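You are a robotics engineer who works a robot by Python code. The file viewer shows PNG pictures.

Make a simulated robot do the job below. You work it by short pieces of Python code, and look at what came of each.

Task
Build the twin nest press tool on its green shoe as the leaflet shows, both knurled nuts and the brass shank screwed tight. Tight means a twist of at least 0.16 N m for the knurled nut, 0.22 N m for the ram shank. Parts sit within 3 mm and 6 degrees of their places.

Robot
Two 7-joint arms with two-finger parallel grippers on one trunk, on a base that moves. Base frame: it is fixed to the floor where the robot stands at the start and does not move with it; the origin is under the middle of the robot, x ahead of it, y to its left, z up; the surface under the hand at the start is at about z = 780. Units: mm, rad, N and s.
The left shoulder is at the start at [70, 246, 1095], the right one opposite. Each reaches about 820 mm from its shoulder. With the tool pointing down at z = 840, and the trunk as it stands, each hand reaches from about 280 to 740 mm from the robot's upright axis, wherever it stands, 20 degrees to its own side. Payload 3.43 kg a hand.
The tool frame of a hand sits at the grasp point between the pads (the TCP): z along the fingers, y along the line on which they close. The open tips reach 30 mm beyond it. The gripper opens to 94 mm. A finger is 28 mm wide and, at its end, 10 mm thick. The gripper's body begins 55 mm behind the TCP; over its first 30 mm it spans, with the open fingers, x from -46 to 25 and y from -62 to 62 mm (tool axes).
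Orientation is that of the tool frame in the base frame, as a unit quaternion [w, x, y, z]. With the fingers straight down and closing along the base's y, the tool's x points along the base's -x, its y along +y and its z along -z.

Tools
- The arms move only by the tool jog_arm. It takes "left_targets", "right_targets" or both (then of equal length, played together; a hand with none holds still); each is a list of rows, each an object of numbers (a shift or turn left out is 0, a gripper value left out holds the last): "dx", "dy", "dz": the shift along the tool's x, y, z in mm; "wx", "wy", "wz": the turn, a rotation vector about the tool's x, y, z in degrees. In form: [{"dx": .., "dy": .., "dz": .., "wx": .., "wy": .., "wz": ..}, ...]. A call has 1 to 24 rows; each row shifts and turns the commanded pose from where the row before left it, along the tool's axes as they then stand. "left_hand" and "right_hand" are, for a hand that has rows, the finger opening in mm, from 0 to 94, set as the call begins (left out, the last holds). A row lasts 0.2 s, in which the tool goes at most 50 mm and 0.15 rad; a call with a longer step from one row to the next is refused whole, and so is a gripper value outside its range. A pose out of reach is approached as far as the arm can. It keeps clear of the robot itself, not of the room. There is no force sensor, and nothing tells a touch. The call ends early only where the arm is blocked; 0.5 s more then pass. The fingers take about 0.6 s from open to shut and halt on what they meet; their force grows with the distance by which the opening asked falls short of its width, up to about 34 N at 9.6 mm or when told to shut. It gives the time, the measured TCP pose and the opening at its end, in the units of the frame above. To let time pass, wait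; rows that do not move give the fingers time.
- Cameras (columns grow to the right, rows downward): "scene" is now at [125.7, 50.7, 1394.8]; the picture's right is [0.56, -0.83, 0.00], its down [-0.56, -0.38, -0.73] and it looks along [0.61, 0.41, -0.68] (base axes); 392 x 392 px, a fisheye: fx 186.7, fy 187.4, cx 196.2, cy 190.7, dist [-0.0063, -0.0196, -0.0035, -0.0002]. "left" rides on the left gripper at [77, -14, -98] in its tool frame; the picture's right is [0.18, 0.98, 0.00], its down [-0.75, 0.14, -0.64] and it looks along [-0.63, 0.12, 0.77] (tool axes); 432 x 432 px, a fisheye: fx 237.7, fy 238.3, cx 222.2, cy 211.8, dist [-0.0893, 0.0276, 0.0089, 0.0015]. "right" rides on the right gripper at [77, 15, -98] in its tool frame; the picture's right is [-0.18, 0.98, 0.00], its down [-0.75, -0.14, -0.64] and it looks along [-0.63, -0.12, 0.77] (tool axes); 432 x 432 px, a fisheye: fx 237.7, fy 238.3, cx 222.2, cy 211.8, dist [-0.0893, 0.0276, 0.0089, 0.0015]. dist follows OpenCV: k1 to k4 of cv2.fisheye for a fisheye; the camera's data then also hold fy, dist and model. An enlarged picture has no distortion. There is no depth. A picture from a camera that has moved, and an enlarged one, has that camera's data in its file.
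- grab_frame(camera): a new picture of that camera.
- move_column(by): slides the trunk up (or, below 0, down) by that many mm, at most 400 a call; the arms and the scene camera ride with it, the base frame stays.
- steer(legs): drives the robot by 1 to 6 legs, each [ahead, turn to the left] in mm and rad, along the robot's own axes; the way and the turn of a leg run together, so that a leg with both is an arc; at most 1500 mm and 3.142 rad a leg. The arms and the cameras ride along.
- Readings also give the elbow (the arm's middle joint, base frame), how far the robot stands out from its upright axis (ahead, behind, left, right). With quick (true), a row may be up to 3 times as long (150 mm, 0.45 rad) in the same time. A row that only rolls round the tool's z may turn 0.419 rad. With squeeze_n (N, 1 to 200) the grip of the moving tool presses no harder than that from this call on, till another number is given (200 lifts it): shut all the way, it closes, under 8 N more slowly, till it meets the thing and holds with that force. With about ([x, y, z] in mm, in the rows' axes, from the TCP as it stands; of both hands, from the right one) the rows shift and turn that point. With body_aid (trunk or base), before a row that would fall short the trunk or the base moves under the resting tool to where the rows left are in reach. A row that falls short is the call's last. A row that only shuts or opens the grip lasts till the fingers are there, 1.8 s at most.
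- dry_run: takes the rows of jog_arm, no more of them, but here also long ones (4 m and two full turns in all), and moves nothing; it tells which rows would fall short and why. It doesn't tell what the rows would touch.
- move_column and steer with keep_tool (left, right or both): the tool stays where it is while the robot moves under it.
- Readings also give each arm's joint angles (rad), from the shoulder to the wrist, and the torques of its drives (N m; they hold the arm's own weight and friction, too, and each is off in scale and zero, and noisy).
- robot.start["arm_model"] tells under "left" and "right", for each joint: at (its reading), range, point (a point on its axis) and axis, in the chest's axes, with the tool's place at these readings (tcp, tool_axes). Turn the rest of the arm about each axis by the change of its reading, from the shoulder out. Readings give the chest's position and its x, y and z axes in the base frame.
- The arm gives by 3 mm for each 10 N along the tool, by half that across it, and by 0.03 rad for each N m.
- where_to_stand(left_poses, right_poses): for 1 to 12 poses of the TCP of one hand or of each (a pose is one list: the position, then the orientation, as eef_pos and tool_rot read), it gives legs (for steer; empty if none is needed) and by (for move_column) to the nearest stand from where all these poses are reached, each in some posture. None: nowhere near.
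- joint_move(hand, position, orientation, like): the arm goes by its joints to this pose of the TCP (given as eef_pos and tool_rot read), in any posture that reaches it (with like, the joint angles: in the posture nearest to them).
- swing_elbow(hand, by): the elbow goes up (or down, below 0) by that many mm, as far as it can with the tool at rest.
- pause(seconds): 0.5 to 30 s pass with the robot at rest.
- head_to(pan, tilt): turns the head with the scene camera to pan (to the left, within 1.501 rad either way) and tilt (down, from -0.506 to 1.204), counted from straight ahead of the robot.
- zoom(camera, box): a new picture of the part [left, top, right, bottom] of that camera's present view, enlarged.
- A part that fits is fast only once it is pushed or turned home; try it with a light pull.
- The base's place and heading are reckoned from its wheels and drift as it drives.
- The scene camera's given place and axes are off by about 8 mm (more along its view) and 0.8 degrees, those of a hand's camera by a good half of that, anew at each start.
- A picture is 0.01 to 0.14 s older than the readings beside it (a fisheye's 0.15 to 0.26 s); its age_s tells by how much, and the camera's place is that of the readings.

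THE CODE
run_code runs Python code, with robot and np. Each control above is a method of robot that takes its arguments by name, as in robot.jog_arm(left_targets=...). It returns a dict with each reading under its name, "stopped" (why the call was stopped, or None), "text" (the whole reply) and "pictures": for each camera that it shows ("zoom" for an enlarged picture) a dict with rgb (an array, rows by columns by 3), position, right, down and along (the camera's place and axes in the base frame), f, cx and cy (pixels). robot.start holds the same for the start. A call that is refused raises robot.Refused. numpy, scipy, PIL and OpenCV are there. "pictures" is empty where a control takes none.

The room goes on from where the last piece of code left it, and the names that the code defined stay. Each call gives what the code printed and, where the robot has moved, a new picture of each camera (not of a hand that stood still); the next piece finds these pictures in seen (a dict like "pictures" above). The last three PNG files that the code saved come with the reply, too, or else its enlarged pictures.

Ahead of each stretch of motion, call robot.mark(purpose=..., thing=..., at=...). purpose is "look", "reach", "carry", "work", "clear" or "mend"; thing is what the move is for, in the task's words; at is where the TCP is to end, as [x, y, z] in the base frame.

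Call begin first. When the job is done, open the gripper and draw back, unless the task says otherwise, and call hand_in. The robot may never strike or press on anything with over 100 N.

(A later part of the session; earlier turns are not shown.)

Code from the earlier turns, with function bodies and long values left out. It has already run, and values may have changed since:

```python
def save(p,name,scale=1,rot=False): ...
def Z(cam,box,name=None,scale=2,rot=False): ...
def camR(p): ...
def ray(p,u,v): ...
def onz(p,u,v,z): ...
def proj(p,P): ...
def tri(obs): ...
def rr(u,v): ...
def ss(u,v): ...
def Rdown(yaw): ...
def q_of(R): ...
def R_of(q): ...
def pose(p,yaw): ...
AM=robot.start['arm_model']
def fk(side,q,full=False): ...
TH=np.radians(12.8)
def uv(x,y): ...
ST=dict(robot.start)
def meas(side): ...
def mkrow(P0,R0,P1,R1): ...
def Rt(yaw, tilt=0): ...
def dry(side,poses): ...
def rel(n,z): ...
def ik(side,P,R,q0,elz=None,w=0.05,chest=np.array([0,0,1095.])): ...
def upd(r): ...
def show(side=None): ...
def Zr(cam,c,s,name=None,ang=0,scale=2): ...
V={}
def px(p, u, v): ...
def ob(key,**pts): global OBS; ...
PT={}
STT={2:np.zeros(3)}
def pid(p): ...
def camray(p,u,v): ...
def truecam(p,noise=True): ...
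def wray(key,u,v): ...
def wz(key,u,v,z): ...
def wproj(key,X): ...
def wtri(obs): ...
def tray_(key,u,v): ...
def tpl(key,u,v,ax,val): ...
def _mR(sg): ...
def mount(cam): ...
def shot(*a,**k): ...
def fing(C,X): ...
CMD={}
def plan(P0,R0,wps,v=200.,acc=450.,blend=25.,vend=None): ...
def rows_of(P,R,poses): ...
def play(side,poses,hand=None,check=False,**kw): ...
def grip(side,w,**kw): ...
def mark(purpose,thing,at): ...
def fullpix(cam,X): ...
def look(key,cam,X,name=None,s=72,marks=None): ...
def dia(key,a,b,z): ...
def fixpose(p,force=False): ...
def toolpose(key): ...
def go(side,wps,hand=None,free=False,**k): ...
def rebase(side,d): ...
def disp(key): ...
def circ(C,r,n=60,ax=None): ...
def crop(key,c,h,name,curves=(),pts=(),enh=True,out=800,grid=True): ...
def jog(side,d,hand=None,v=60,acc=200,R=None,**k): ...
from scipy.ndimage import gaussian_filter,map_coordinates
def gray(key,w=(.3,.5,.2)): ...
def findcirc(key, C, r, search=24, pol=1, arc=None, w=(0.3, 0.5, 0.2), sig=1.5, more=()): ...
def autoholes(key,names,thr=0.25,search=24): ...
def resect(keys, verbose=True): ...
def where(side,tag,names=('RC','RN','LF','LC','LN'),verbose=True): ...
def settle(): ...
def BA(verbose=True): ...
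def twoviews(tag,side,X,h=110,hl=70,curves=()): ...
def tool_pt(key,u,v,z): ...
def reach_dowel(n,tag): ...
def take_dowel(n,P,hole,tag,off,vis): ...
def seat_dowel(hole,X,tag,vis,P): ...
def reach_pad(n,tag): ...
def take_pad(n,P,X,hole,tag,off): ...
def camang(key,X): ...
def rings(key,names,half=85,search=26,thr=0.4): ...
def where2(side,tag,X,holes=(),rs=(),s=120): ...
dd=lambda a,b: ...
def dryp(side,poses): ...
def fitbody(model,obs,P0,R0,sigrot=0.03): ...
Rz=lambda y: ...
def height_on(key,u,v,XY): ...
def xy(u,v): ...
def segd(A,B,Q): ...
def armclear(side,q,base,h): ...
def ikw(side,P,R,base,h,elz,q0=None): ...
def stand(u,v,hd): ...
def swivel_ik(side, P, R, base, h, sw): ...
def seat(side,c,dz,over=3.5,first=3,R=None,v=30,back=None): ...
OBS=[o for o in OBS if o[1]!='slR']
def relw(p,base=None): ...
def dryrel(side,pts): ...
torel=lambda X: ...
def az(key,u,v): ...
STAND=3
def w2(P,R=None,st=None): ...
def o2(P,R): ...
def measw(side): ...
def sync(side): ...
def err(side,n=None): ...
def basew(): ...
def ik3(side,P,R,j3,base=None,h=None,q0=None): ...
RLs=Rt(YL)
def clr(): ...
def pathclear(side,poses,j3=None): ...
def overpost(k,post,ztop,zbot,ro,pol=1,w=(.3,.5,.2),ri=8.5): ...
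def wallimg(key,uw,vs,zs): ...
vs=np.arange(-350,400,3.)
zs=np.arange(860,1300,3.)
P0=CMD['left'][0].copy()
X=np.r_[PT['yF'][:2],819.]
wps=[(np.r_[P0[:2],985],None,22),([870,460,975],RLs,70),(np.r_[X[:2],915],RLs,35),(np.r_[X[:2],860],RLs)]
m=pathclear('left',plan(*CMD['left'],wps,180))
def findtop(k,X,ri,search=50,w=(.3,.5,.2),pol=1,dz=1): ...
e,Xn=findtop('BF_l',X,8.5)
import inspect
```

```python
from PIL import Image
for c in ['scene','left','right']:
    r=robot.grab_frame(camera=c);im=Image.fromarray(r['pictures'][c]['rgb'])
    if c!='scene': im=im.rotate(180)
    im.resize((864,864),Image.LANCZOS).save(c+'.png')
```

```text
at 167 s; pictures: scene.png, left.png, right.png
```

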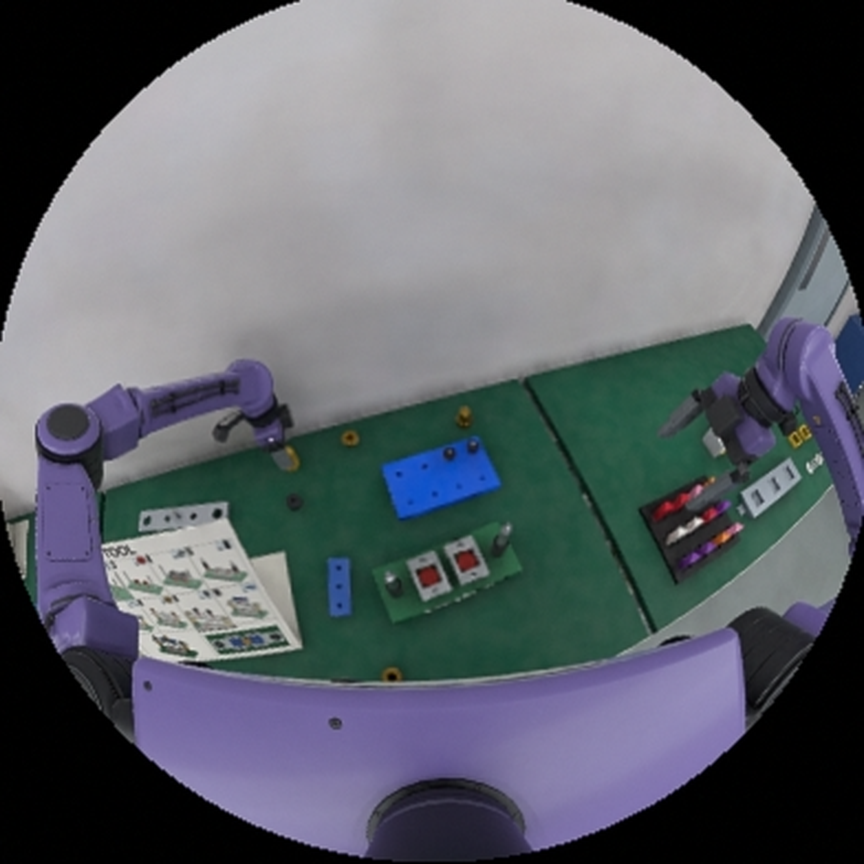

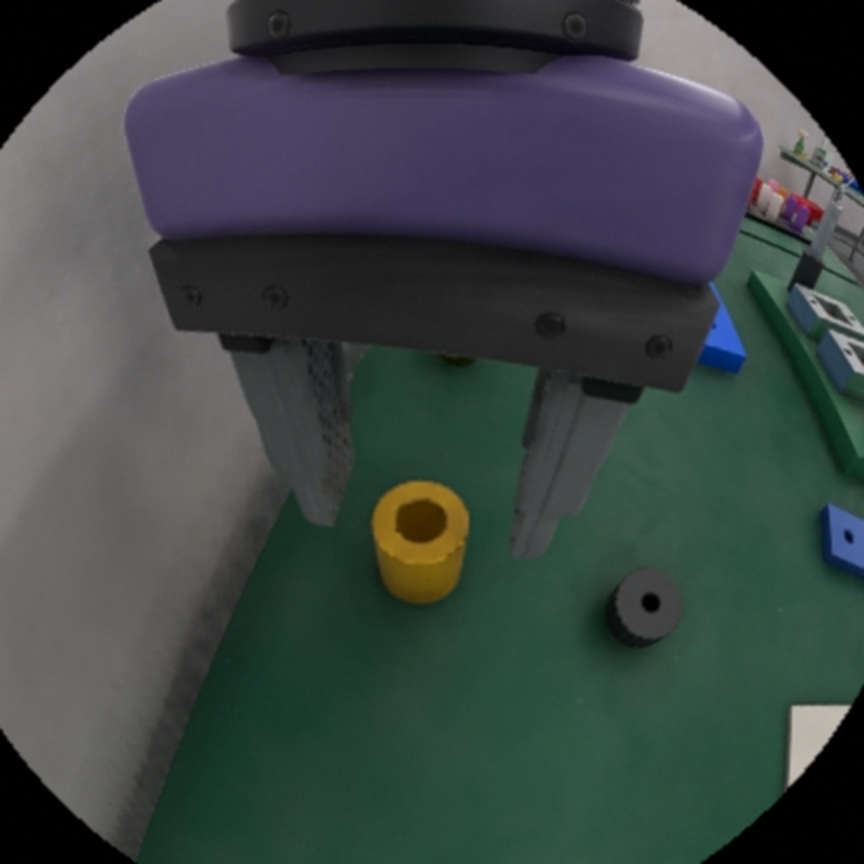

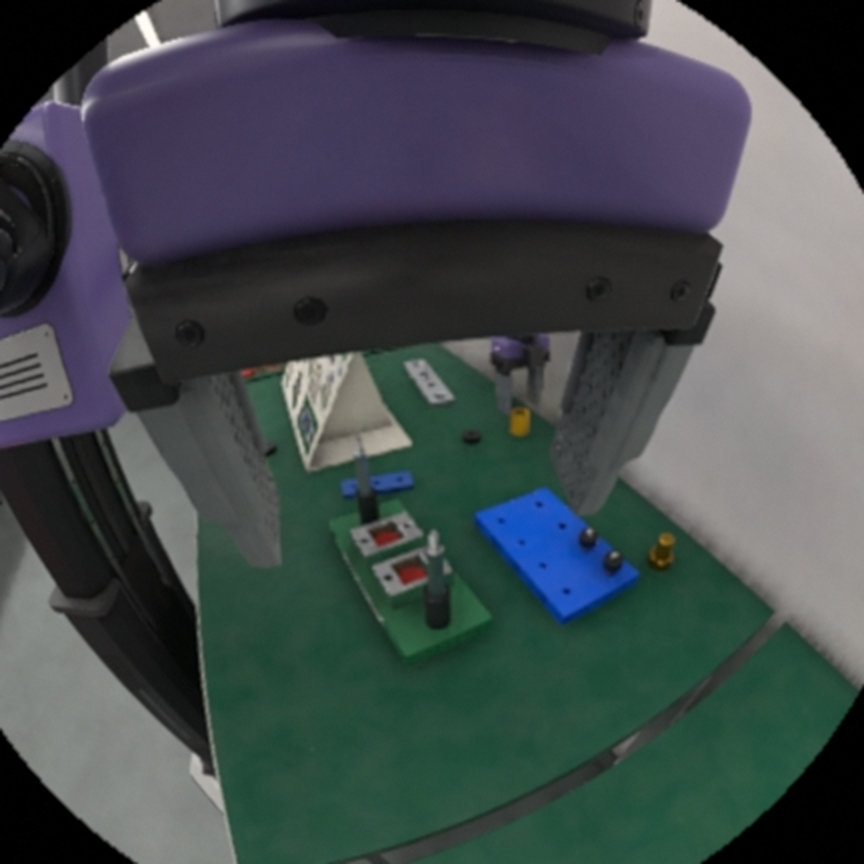

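```python
d=RLs@np.array([e[0],e[1],22.0]);print(d)
mark('reach','yellow sleeve',CMD['left'][0]+d)
jog('left',d,v=80)
grip('left',0)
look('CA_l','left',Xn,'a.png',s=110)
look('CA_r','right',Xn,'b.png',s=72)
```

```text
[  3.02  -0.42 -22.  ]
left rows 4 at [958.81 598.75 839.7 ] meas-cmd [-2.7  -1.08  1.7 ] rot [-0.12  0.23 -0.32] w 56.2 t 168.5
left rows None at [958.81 598.75 839.4 ] meas-cmd [-2.7  -1.08  1.4 ] rot [-0.12  0.23 -0.32] w 32.4 t 169.0
at 169 s; pictures: scene, left, a.png, b.png
```

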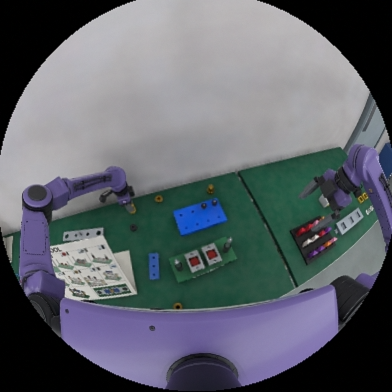

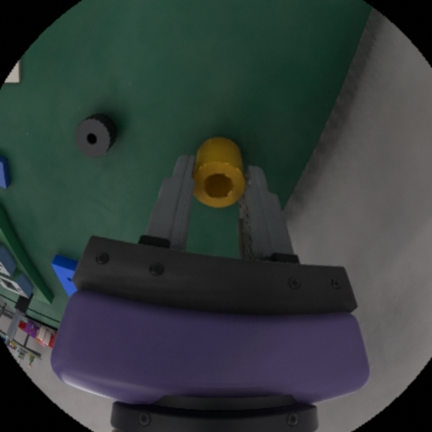

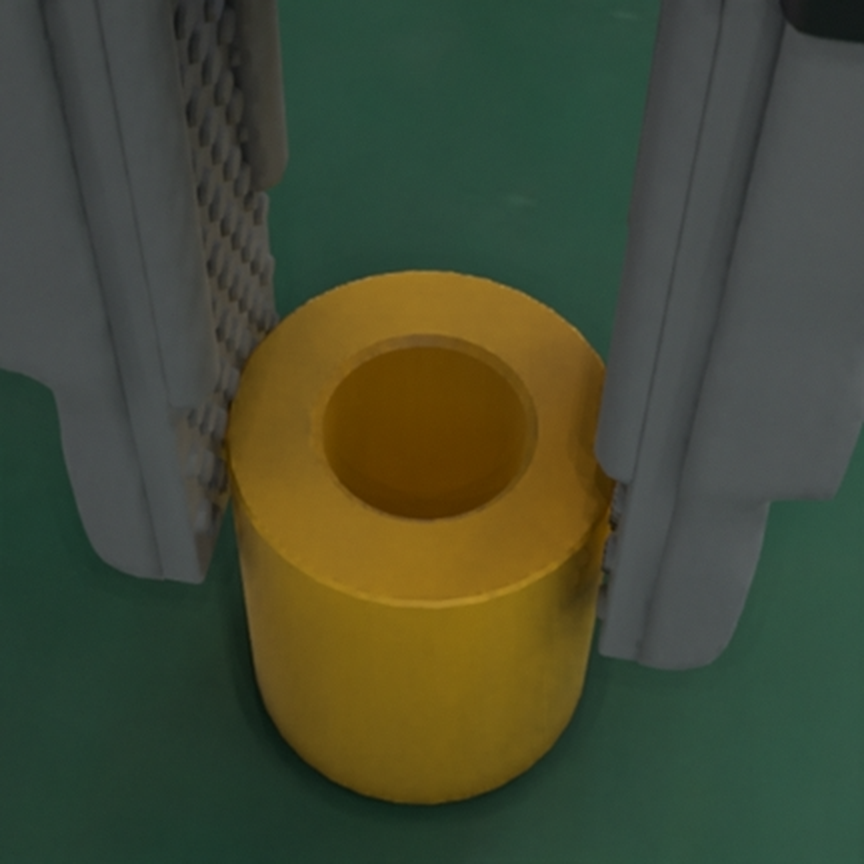

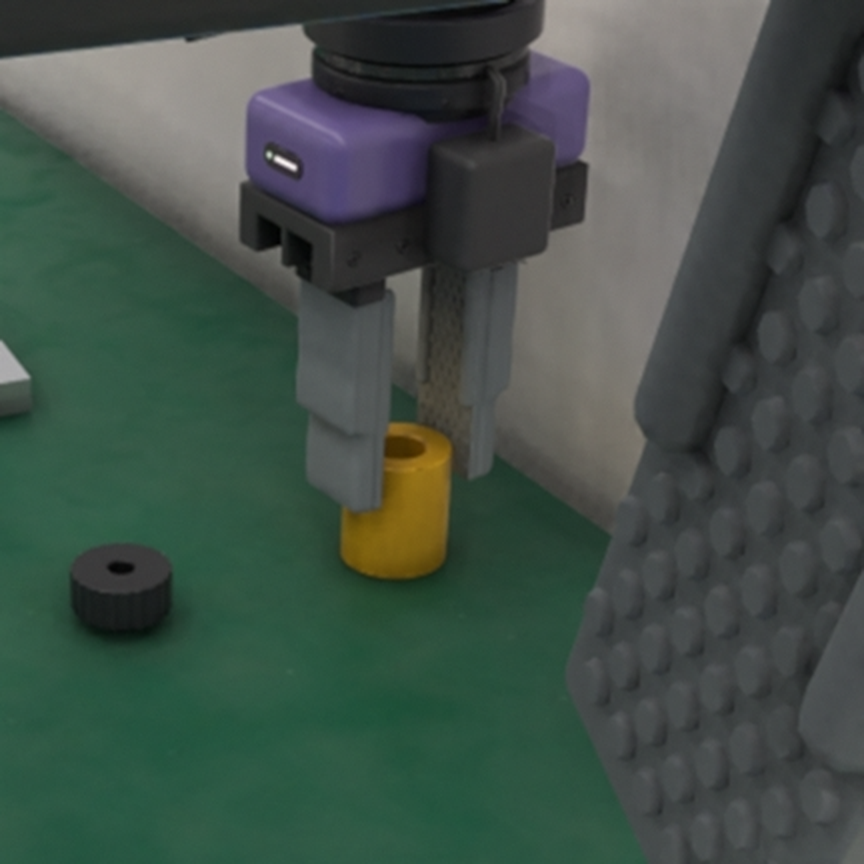

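```python
P0=CMD['left'][0]
H=np.r_[PT['PR'][:2],998.]
wps=[(P0+[0,0,50],RLs,30),(np.array([880,470,1015.]),RLs,80),(H+[15,30,12],RLs,20),(H,RLs)]
poses=plan(*CMD['left'],wps,260,450)
print(len(poses),pathclear('left',poses[::2]),dryp('left',poses[:24]))
```

```text
14 {'fore': 101, 'wrist': 140, 'cam': 118} every row is in reach
at 169 s; pictures: scene
```

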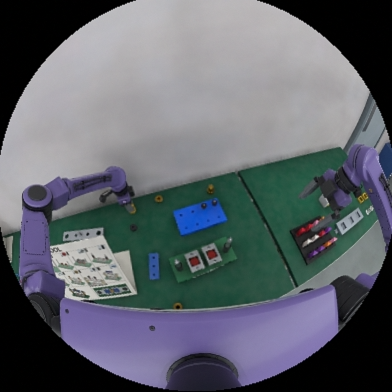

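```python
mark('carry','yellow sleeve',np.r_[PT['PR'][:2],911])
play('left',poses);settle();err('left');clr()
look('CB_l','left',np.r_[PT['PR'][:2],950],None,s=110)
P,R,Xt,Xb=overpost('CB_l','PR',20.5,60.5,17,pol=-1,w=(.6,.4,0))
look('CB_r','right',np.r_[PT['PR'][:2],935],'b.png',s=72)
```

```text
left rows None at [733.41 194.88 996.9 ] meas-cmd [-0.04 -2.25 -1.1 ] rot [-0.09  0.07 -0.32] w 32.4 t 172.8
q [ 1.97 -0.19  1.08  1.63 -0.81 -1.2   0.69] {'fore': 269, 'wrist': 335, 'cam': 284, 'elbow': array([ 719.,  488., 1352.])} [721.2, 484.8, 1348.6]
post [ -5.25 -12.  ] 0.5161655894619723
resect left [732.48 195.21 996.39] n 1 chi2 3.6 true-cmd [-0.97 -1.91 -1.61]
top [-2.25  1.75] 0.46 [ 0.22  0.16 20.5 ]
bottom [-1.5  3.5] 0.60 [ 0.43  0.08 60.5 ]
post-bottom [ 1.11  1.53 -6.06] post-top [  0.91   1.67 -46.06]
at 173 s; pictures: scene, left, a.png, b.png
```

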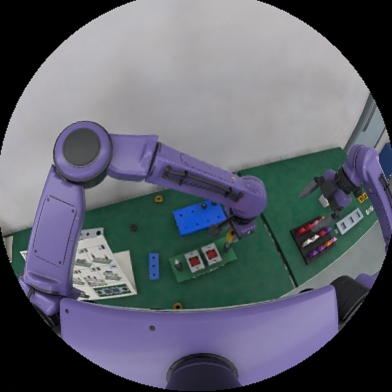

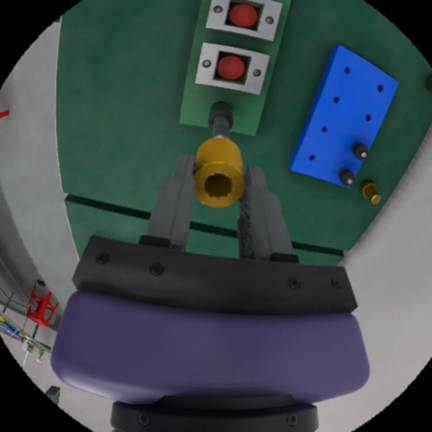

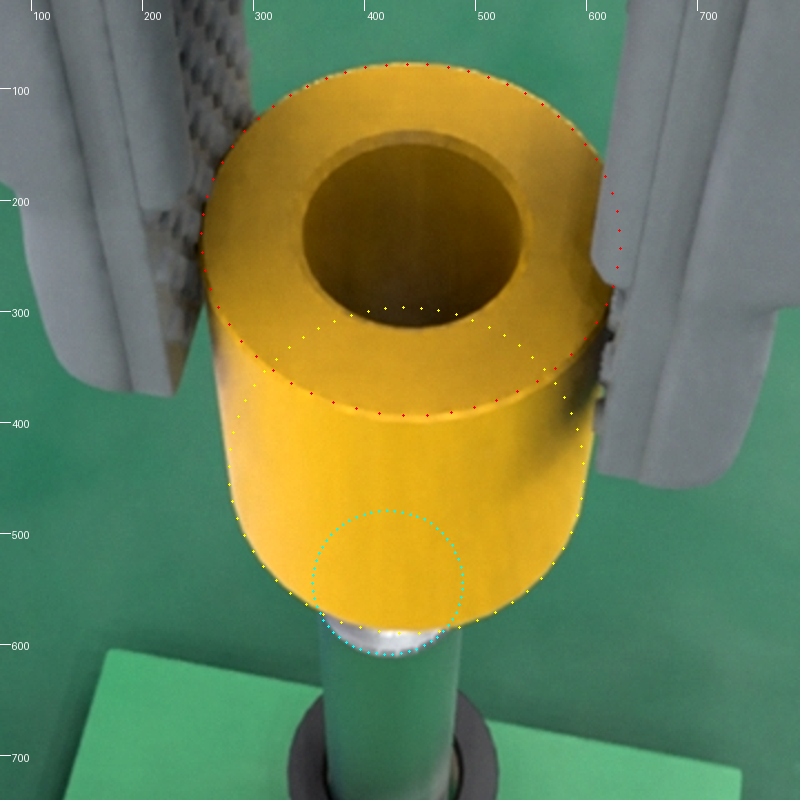

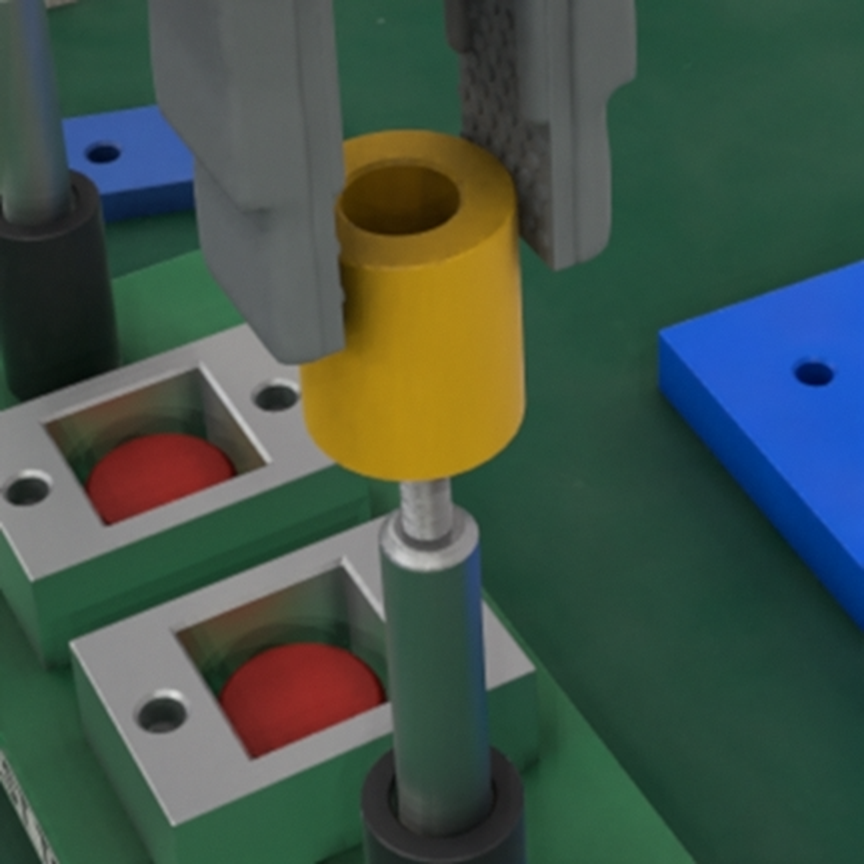

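```python
P0=CMD['left'][0].copy()
poses=plan(P0,RLs,[(P0+[1.2,1.5,-5],RLs,2),(P0+[1.2,1.5,-85.0],RLs)],70,150)
play('left',poses);err('left',len(poses))
look('CC_r','right',np.r_[PT['PR'][:2],870],'b.png',s=72)
```

```text
left rows 9 at [733.   196.27 913.8 ] meas-cmd [-1.65 -2.35  0.8 ] rot [-0.25  0.04 -0.32] w 32.4 t 175.0
at 175 s; pictures: scene, left, b.png
```

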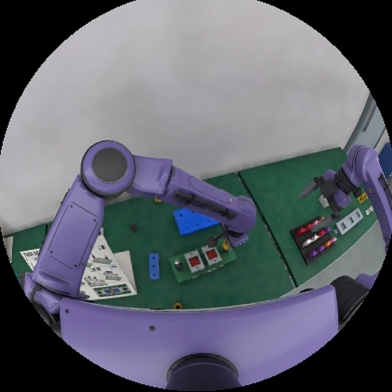

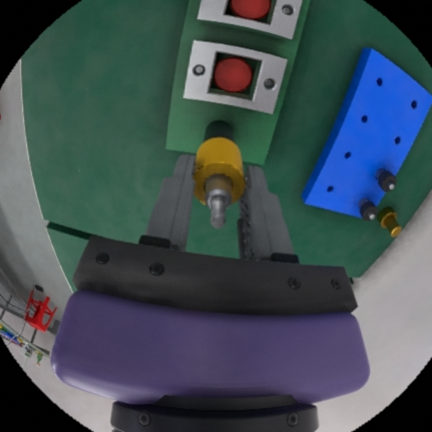

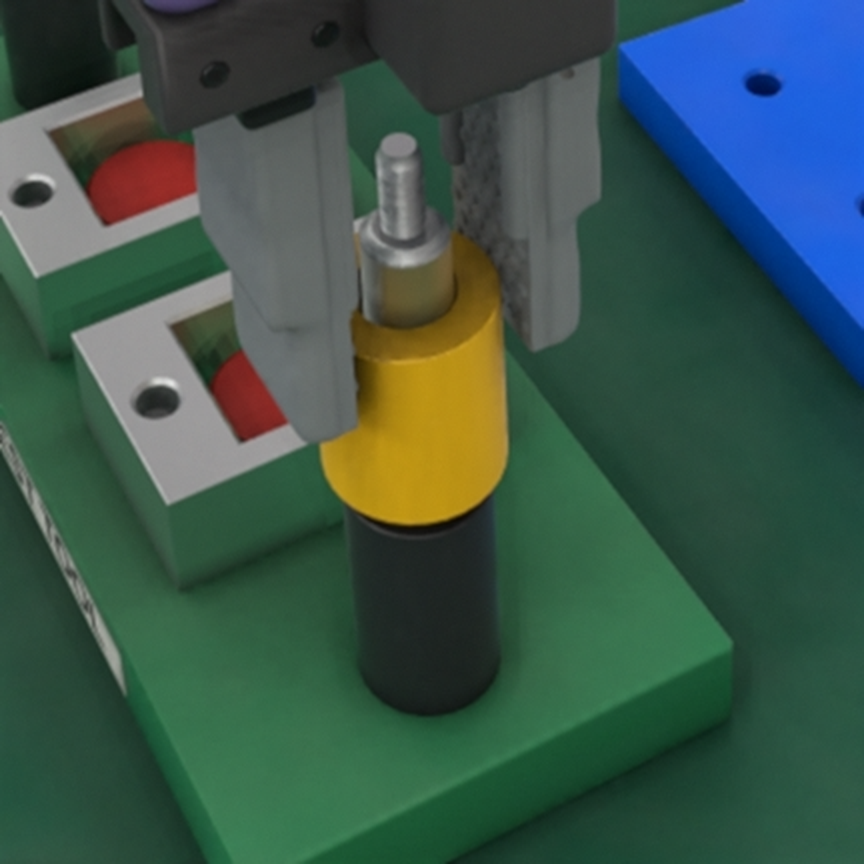

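```python
k='CC_r';C=lambda z:np.r_[PT['PR'][:2],z]
a=camang(k,C(850))
s,v=findcirc(k,C(800.7),15,30,pol=1,arc=(a-70,a+70));print(s,v)
ob(k,PRb=tuple(wproj(k,C(800.7))+s));PT['PRb']=C(800.7)
ob(k,PR=(399,146));resect([k])
crop(k,(420,420),320,'a.png',[circ(C(850.5),15),circ(C(800.7),15),circ(C(853.3),17),circ(C(893.3),17),circ(C(909.7),8)])
```

```text
[-5.   -5.25] 0.6044409982950999
resect right [ 705.47   -7.04 1143.49] n 2 chi2 6.5 true-cmd [ -7.34 -18.58 158.49]
at 175 s; pictures: a.png
```

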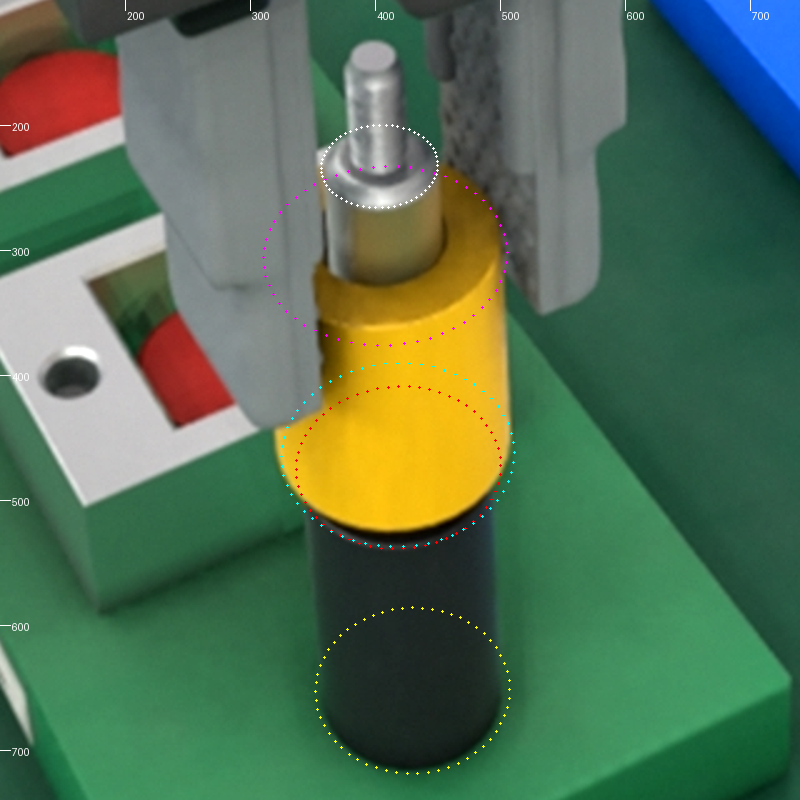

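```python
look('CC_r2','right',np.r_[PT['PR'][:2],870],None,s=72)
k='CC_r2';ob(k,PR=(399,146),PRb=[o for o in OBS if o[0]=='CC_r' and o[1]=='PRb'][0][2:]);resect([k])
crop(k,(420,420),320,'a.png',[circ(C(850.5),15),circ(C(800.7),15),circ(C(853.3),17),circ(C(893.3),17),circ(C(909.7),8)])
look('CC_l','left',np.r_[PT['PR'][:2],880],'b.png',s=110)
print(V['CC_r2'].get('age_s'))
```

```text
resect right [ 705.41   -7.15 1143.79] n 4 chi2 11.7 true-cmd [ -7.4  -18.7  158.79]
0.233
at 175 s; pictures: a.png, b.png
```

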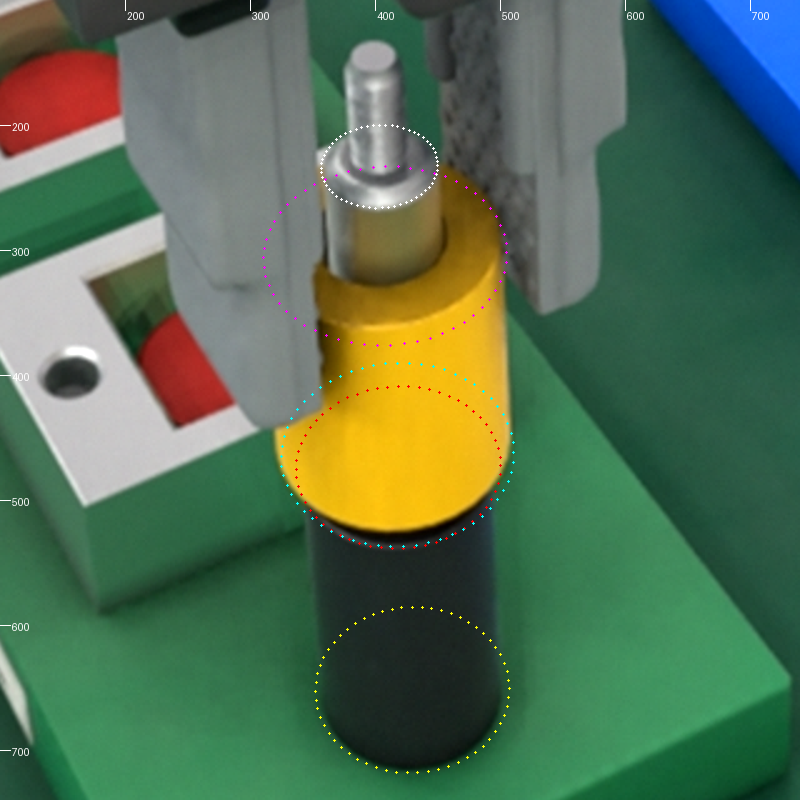

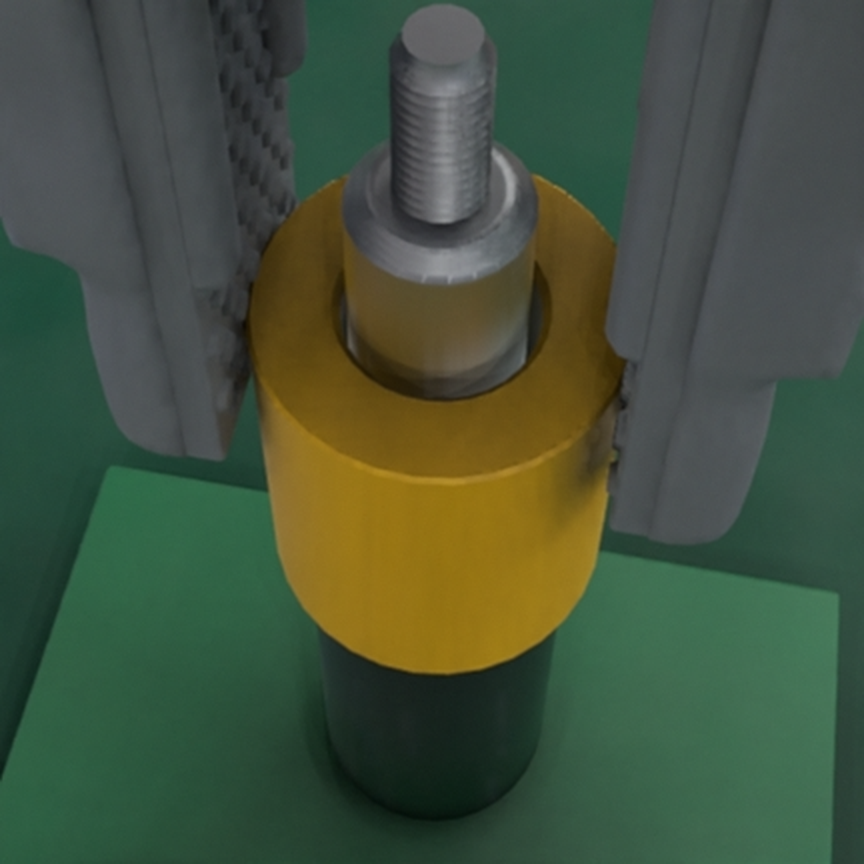

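```python
k='CC_l';a=camang(k,C(850))
s,v=findcirc(k,C(800.7),14.7,30,pol=1,arc=(a-70,a+70));print(s,v);ob(k,PRb=tuple(wproj(k,C(800.7))+s))
ob(k,PR=(443,34));P,R=resect([k])
Xt=P+R@[0,0,20.5];Xb=P+R@[0,0,60.5]
crop(k,(432,432),432,'a.png',[circ(C(800.7),14.7),circ(Xt,16.7),circ(Xb,17),circ(C(909.7),8),circ(C(929.8),3.2)])
for z in [850,852,854,856,858]:
    s,v=findcirc('CC_r2',C(z),17,6,pol=-1,arc=(camang('CC_r2',C(z))-70,camang('CC_r2',C(z))+70),w=(.6,.4,0));print(z,s,v)
```

```text
[  7.25 -13.5 ] 0.5248234531722114
resect left [732.8  197.5  916.34] n 2 chi2 34.6 true-cmd [-1.85 -1.12  3.34]
850 [ 7.5 -7.5] 0.1967153244809802
852 [ 5.25 -2.75] 0.2260028966641708
854 [-4.  -7.5] 0.8801909580934619
856 [-3.25 -1.5 ] 0.9540744769579221
858 [-2.75  6.25] 0.9527912856383352
at 175 s; pictures: a.png
```

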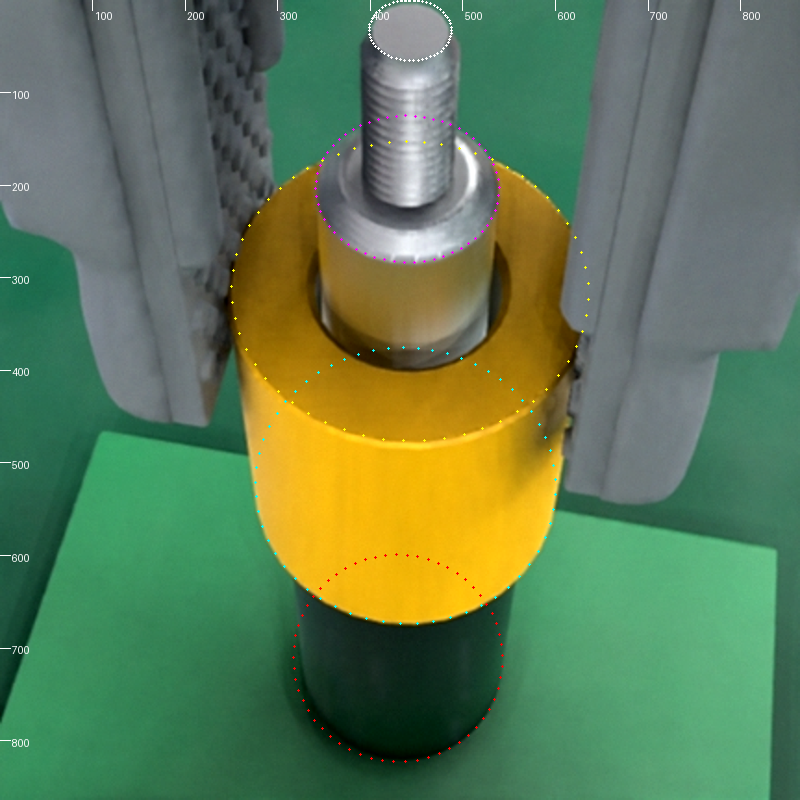

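```python
OBS=[o for o in OBS if o[0] not in('CC_l',)]
sync('right')
print(AM['left']['range']);print(ST['text'] if 'text' in ST else list(ST.keys()))
def dryto(side,wps):
    ps=[(np.array(p,float),R) for p,R in wps]
    t=dryp(side,ps);return t
YN=np.array([491.4,555.4,818]);BN=np.array([519.8,400.2,799.]);NN=np.array([496,639,799.])
for nm,X in [('YN',YN+[0,0,20]),('BN',BN+[0,0,20]),('NN',NN+[0,0,20])]:
    for yaw in [120,90,60]:
        print(nm,'right',yaw,dryto('right',[(np.r_[X[:2],1000],Rt(yaw)),(X,Rt(yaw))])[:400])
    for yaw in [-160,-120,-72,0]:
        print(nm,'left',yaw,dryto('left',[(np.r_[733,197,1000],RLs),(np.r_[X[:2],960],Rt(yaw)),(X,Rt(yaw))])[:300])
```

```text
[[-1.15192, 2.96706], [-0.40143, 2.56563], [-2.56563, 2.56563], [0.03491, 2.51327], [-2.86234, 2.86234], [-2.86234, 2.86234], [-3.00197, 3.00197]]
t: 0.0
left_eef_pos: [397.4, 453.6, 1055.7]
left_tool_rot: [0.0, -0.001, 1.0, 0.001]
left_width: 94.0
left_joint angles: [2.845, -0.119, -0.717, 1.885, 0.684, -1.325, -0.445]
left_joint torques: [9.6, -4.48, -2.58, -6.33, -0.1, 0.01, -0.01]
left_elbow: [176.8, 232.2, 1366.5]
right_eef_pos: [488.2, 28.4, 1117.7]
right_tool_rot: [0.0, 0.0, 1.0, 0.001]
right_width: 93.9
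right_joint angles: [2.377, 0.054, 1.093, 1.236, 1.864, 1.866, -2.772]
right_joint torques: [14.83, 3.82, 5.99, -7.21, -0.01, -0.19, 0.11]
right_elbow: [280.6, -237.2, 1296.9]
trunk travel left (down, up): [-675.0, 165.0]
robot x, y, heading: [-2.2, -1.3, 0.001]
stands out: [543.0, 272.0, 516.0, 314.0]
chest position: [0.7, -0.4, 1095.2]
chest axes: [[1.0, 0.0, -0.0001], [0.0, 1.0, -0.0001], [0.0001, 0.0001, 1.0]]
head pan, tilt: [0.59, 0.745]
YN right 120 right hand would fall short: row 1, 2 (row 1: joint 4 at its end (1 is at the shoulder); short by 536.0 mm and 0.541 rad; no clear posture reaches the last pose from here; it does with the tool turned by [0.454, 0.262, 0.0] rad about the base axes; with body_aid the robot looks for a place from which the rows are in reach)
YN right 90 right hand would fall short: row 1, 2 (row 1: joint 4 at its end (1 is at the shoulder); short by 540.0 mm and 0.314 rad; no clear posture reaches the last pose from here; it does with the tool turned by [0.367, 0.367, 0.0] rad about the base axes; with body_aid the robot looks for a place from which the rows are in reach)
YN right 60 right hand would fall short: row 1, 2 (row 1: joint 4 at its end (1 is at the shoulder); short by 543.0 mm and 0.559 rad; no clear posture reaches the last pose from here; with body_aid the robot looks for a place from which the rows are in reach)
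YN left -160 left hand would fall short: row 2, 3 (row 2: joint 4 at its end (1 is at the shoulder); short by 205.0 mm and 0.716 rad; the last pose is in reach with the trunk moved by -550.0 mm; with body_aid the robot looks for a place from which the rows are in reach)
YN left -120 left hand would fall short: row 2, 3 (row 2: joint 4 at its end (1 is at the shoulder); short by 203.0 mm and 0.384 rad; the last pose is in reach with the trunk moved by -550.0 mm; with body_aid the robot looks for a place from which the rows are in reach)
YN left -72 left hand would fall short: row 2, 3 (row 2: joint 4 at its end (1 is at the shoulder); short by 203.0 mm and 0.0 rad; the last pose is in reach with the trunk moved by -550.0 mm; with body_aid the robot looks for a place from which the rows are in reach)
YN left 0 left hand would fall short: row 2, 3 (row 2: the arm would meet the robot's body; short by 226.0 mm and 0.646 rad; the last pose is in reach with the trunk moved by -550.0 mm; with body_aid the robot looks for a place from which the rows are in reach)
BN right 120 right hand would fall short: row 1, 2 (row 1: joint 4 at its end (1 is at the shoulder); short by 394.0 mm and 0.506 rad; another posture of the arm reaches the last pose; with body_aid the robot looks for a place from which the rows are in reach)
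BN right 90 right hand would fall short: row 1, 2 (row 1: joint 4 at its end (1 is at the shoulder); short by 398.0 mm and 0.297 rad; another posture of the arm reaches the last pose; with body_aid the robot looks for a place from which the rows are in reach)
BN right 60 right hand would fall short: row 1, 2 (row 1: joint 4 at its end (1 is at the shoulder); short by 400.0 mm and 0.559 rad; no clear posture reaches the last pose from here; it does with the base -100.0 mm ahead and 0.0 to the left and the trunk moved by -150.0; it does with the tool turned by [-0.227, 0.14, 0.0] rad about the base axes; with body_aid the robot looks for a place from which the rows 
BN left -160 left hand would fall short: row 2, 3 (row 2: the arm would meet the robot's body; short by 65.0 mm and 0.332 rad; another posture of the arm reaches the last pose; with body_aid the robot looks for a place from which the rows are in reach)
BN left -120 left hand would fall short: row 2, 3 (row 2: the arm would meet the robot's body; short by 67.0 mm and 0.192 rad; another posture of the arm reaches the last pose; with body_aid the robot looks for a place from which the rows are in reach)
BN left -72 left hand would fall short: row 2, 3 (row 2: the arm would meet the robot's body; short by 84.0 mm and 0.0 rad; another posture of the arm reaches the last pose; with body_aid the robot looks for a place from which the rows are in reach)
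BN left 0 left hand would fall short: row 2, 3 (row 2: the arm would meet the robot's body; short by 136.0 mm and 0.576 rad; another posture of the arm reaches the last pose; with body_aid the robot looks for a place from which the rows are in reach)
NN right 120 right hand would fall short: row 1, 2 (row 1: joint 4 at its end (1 is at the shoulder); short by 606.0 mm and 0.541 rad; no clear posture reaches the last pose from here; with body_aid the robot looks for a place from which the rows are in reach)
NN right 90 right hand would fall short: row 1, 2 (row 1: joint 4 at its end (1 is at the shoulder); short by 608.0 mm and 0.297 rad; no clear posture reaches the last pose from here; with body_aid the robot looks for a place from which the rows are in reach)
NN right 60 right hand would fall short: row 1, 2 (row 1: joint 4 at its end (1 is at the shoulder); short by 612.0 mm and 0.576 rad; no clear posture reaches the last pose from here; with body_aid the robot looks for a place from which the rows are in reach)
NN left -160 left hand would fall short: row 2, 3 (row 2: joint 4 at its end (1 is at the shoulder); short by 272.0 mm and 0.82 rad; another posture of the arm reaches the last pose; with body_aid the robot looks for a place from which the rows are in reach)
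NN left -120 left hand would fall short: row 2, 3 (row 2: joint 4 at its end (1 is at the shoulder); short by 272.0 mm and 0.454 rad; another posture of the arm reaches the last pose; with body_aid the robot looks for a place from which the rows are in reach)
NN left -72 left hand would fall short: row 2, 3 (row 2: joint 4 at its end (1 is at the shoulder); short by 272.0 mm and 0.0 rad; another posture of the arm reaches the last pose; with body_aid the robot looks for a place from which the rows are in reach)
NN left 0 left hand would fall short: row 2, 3 (row 2: joint 4 at its end (1 is at the shoulder); short by 272.0 mm and 0.681 rad; another posture of the arm reaches the last pose; with body_aid the robot looks for a place from which the rows are in reach)
at 175 s; pictures: scene
```

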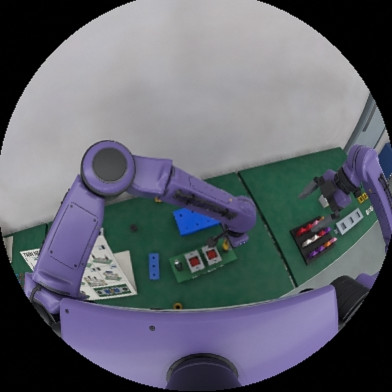

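```python
def pl(P,R):
    P,R=o2(P,R);return [float(a) for a in P]+[float(a) for a in q_of(R)]
for yl in [-72,-30]:
    r=robot.where_to_stand(left_poses=[pl(YN+[0,0,20],Rt(yl)),pl(YN+[0,0,45],Rt(yl)),pl(np.r_[PT['PL'][:2],1000],Rt(yl)),pl(np.r_[PT['PL'][:2],912],Rt(yl))],right_poses=[pl(BN+[0,0,20],Rt(90)),pl(BN+[0,0,50],Rt(90))])
    print(r['text'])
b=basew();h=ST['chest position'][2]
for back in [110,130,150,170]:
    bb=b+np.r_[-back*np.cos(b[2]),-back*np.sin(b[2]),0]
    for X in [YN+[0,0,20],YN+[0,0,45],YN+[20,-20,80],np.r_[600,450,960.],np.r_[PT['PL'][:2],1000],NN+[0,0,20],NN+[0,0,50]]:
        q,er=ik3('left',X,RLs,0.9,bb,h,np.array(ST['left_joint angles']));print(back,X,q,round(er,1),armclear('left',q,bb,h))
```

```text
legs: [[0.0, -1.107], [-167.7, 0.0], [0.0, 1.107]]
by: 0.0
legs: [[0.0, -1.107], [-167.7, 0.0], [0.0, 1.107]]
by: 0.0
110 [491.4 555.4 838. ] [ 1.22  1.25  0.9   2.45 -2.14 -1.3   0.62] 0.0 {'fore': 142, 'wrist': 67, 'cam': 127, 'elbow': array([ 457.,  842., 1199.])}
110 [491.4 555.4 863. ] [ 1.29  1.29  0.9   2.51 -2.05 -1.36  0.6 ] 3.8 {'fore': 151, 'wrist': 76, 'cam': 136, 'elbow': array([ 449.,  847., 1209.])}
110 [511.4 535.4 898. ] [ 1.47  1.18  0.9   2.51 -1.81 -1.42  0.64] 13.0 {'fore': 145, 'wrist': 73, 'cam': 132, 'elbow': array([ 485.,  833., 1223.])}
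110 [600. 450. 960.] [ 1.89  0.71  0.9   2.34 -1.36 -1.27  0.7 ] 0.0 {'fore': 153, 'wrist': 101, 'cam': 117, 'elbow': array([ 581.,  744., 1312.])}
110 [ 673.9   383.42 1000.  ] [ 2.06  0.38  0.9   2.02 -0.99 -1.15  0.48] 0.0 {'fore': 195, 'wrist': 150, 'cam': 124, 'elbow': array([ 604.,  658., 1370.])}
110 [496. 639. 819.] [ 1.2   1.54  0.9   2.37 -2.17 -1.09  0.2 ] 0.0 {'fore': 113, 'wrist': 38, 'cam': 98, 'elbow': array([ 379.,  866., 1227.])}
110 [496. 639. 849.] [ 1.27  1.65  0.9   2.46 -2.08 -1.18  0.15] 0.0 {'fore': 129, 'wrist': 53, 'cam': 113, 'elbow': array([ 352.,  868., 1238.])}
130 [491.4 555.4 838. ] [ 1.28  1.22  0.9   2.41 -2.07 -1.28  0.58] 0.0 {'fore': 142, 'wrist': 67, 'cam': 127, 'elbow': array([ 447.,  839., 1202.])}
130 [491.4 555.4 863. ] [ 1.34  1.27  0.9   2.49 -2.   -1.34  0.57] 0.0 {'fore': 155, 'wrist': 79, 'cam': 139, 'elbow': array([ 436.,  845., 1213.])}
130 [511.4 535.4 898. ] [ 1.5   1.19  0.9   2.51 -1.81 -1.41  0.62] 1.3 {'fore': 158, 'wrist': 83, 'cam': 142, 'elbow': array([ 463.,  836., 1229.])}
130 [600. 450. 960.] [ 1.9   0.7   0.9   2.28 -1.32 -1.25  0.63] 0.0 {'fore': 156, 'wrist': 101, 'cam': 117, 'elbow': array([ 563.,  740., 1315.])}
130 [ 673.9   383.42 1000.  ] [ 2.05  0.37  0.9   1.95 -0.96 -1.16  0.42] 0.0 {'fore': 195, 'wrist': 150, 'cam': 124, 'elbow': array([ 587.,  656., 1366.])}
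130 [496. 639. 819.] [ 1.25  1.5   0.9   2.33 -2.1  -1.1   0.18] 0.0 {'fore': 113, 'wrist': 38, 'cam': 98, 'elbow': array([ 372.,  865., 1225.])}
130 [496. 639. 849.] [ 1.33  1.6   0.9   2.42 -2.01 -1.19  0.14] 0.0 {'fore': 129, 'wrist': 53, 'cam': 113, 'elbow': array([ 347.,  868., 1234.])}
150 [491.4 555.4 838. ] [ 1.33  1.19  0.9   2.37 -2.01 -1.26  0.55] 0.0 {'fore': 142, 'wrist': 67, 'cam': 127, 'elbow': array([ 438.,  835., 1206.])}
150 [491.4 555.4 863. ] [ 1.39  1.24  0.9   2.44 -1.94 -1.32  0.54] 0.0 {'fore': 155, 'wrist': 79, 'cam': 139, 'elbow': array([ 428.,  842., 1217.])}
150 [511.4 535.4 898. ] [ 1.55  1.16  0.9   2.47 -1.76 -1.38  0.58] 0.0 {'fore': 159, 'wrist': 84, 'cam': 143, 'elbow': array([ 451.,  832., 1234.])}
150 [600. 450. 960.] [ 1.9   0.68  0.9   2.21 -1.29 -1.24  0.57] 0.0 {'fore': 158, 'wrist': 101, 'cam': 117, 'elbow': array([ 546.,  737., 1317.])}
150 [ 673.9   383.42 1000.  ] [ 2.03  0.36  0.9   1.87 -0.93 -1.18  0.36] 0.0 {'fore': 196, 'wrist': 150, 'cam': 124, 'elbow': array([ 570.,  652., 1362.])}
150 [496. 639. 819.] [ 1.3   1.46  0.9   2.29 -2.03 -1.1   0.16] 0.0 {'fore': 113, 'wrist': 38, 'cam': 98, 'elbow': array([ 365.,  863., 1223.])}
150 [496. 639. 849.] [ 1.38  1.55  0.9   2.37 -1.95 -1.19  0.13] 0.0 {'fore': 129, 'wrist': 53, 'cam': 113, 'elbow': array([ 342.,  867., 1232.])}
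170 [491.4 555.4 838. ] [ 1.37  1.15  0.9   2.32 -1.95 -1.24  0.51] 0.0 {'fore': 142, 'wrist': 67, 'cam': 127, 'elbow': array([ 429.,  831., 1210.])}
170 [491.4 555.4 863. ] [ 1.44  1.2   0.9   2.39 -1.88 -1.3   0.5 ] 0.0 {'fore': 155, 'wrist': 79, 'cam': 139, 'elbow': array([ 419.,  837., 1220.])}
170 [511.4 535.4 898. ] [ 1.59  1.13  0.9   2.41 -1.7  -1.35  0.54] 0.0 {'fore': 159, 'wrist': 84, 'cam': 143, 'elbow': array([ 441.,  827., 1239.])}
170 [600. 450. 960.] [ 1.91  0.66  0.9   2.14 -1.25 -1.23  0.5 ] 0.0 {'fore': 160, 'wrist': 101, 'cam': 117, 'elbow': array([ 529.,  732., 1318.])}
170 [ 673.9   383.42 1000.  ] [ 2.01  0.34  0.9   1.8  -0.89 -1.19  0.3 ] 0.0 {'fore': 197, 'wrist': 150, 'cam': 124, 'elbow': array([ 553.,  648., 1358.])}
170 [496. 639. 819.] [ 1.34  1.41  0.9   2.24 -1.97 -1.1   0.14] 0.0 {'fore': 113, 'wrist': 38, 'cam': 98, 'elbow': array([ 359.,  860., 1222.])}
170 [496. 639. 849.] [ 1.42  1.5   0.9   2.32 -1.89 -1.19  0.11] 0.0 {'fore': 129, 'wrist': 53, 'cam': 113, 'elbow': array([ 338.,  865., 1230.])}
at 175 s; pictures: scene
```

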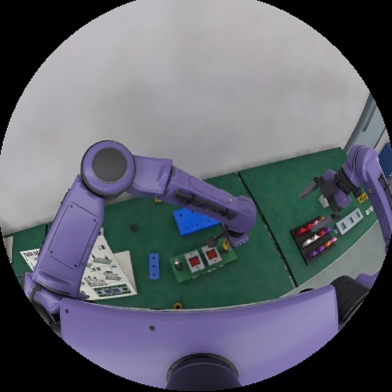

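```python
jog('left',[0,0,-3],v=30)
P0=CMD['left'][0].copy()
mark('clear','yellow sleeve',P0+[0,0,80])
poses=[(P0,RLs)]*2+plan(P0,RLs,[(P0+[0,0,80],RLs)],200,450)
play('left',poses,hand=56);err('left')
mark('reach','yellow sleeve',YN+[0,0,45])
r=upd(robot.steer(legs=[[-160,0]]));print(r['stopped']);settle()
STAND=4;STT[4]=STT[3].copy();show()
look('DA_r_shoe','right',[PT['PL']-[0,0,100],PT['PR']-[0,0,100]],'a.png',s=130)
look('DA_s_shoe','scene',[PT['PL']-[0,0,100],PT['PR']-[0,0,100]],'b.png',s=90)
look('DA_s_near','scene',[YN,BN,NN],'c.png',s=110)
```

```text
left rows 2 at [733.   196.57 912.1 ] meas-cmd [-1.65 -2.05  2.1 ] rot [-0.09  0.07 -0.32] w 32.4 t 175.7
left rows None at [732.4  195.87 989.9 ] meas-cmd [-2.25 -2.75 -0.1 ] rot [-0.19  0.13 -0.32] w 56.4 t 177.8
None
left [570.9 199.2 990.5] yaw -72.91 tilt 0.09 roll 0.07 w 56.4 q [ 1.97 -0.19  1.06  1.63 -0.83 -1.18  0.68] elb [564.1, 491.5, 1349.5]
right [ 543.9   -3.  1143. ] yaw 90.79 tilt 20.11 roll 0.27 w 93.8 q [ 2.23  1.79  1.2   2.3  -0.47 -2.08 -0.3 ] elb [250.9, -202.9, 1221.0]
t 180.2 base [220.3, 338.6, -0.035] chest [222.3, 335.6, 1252.3]
at 180 s; pictures: scene, right, left, a.png, b.png, c.png
```

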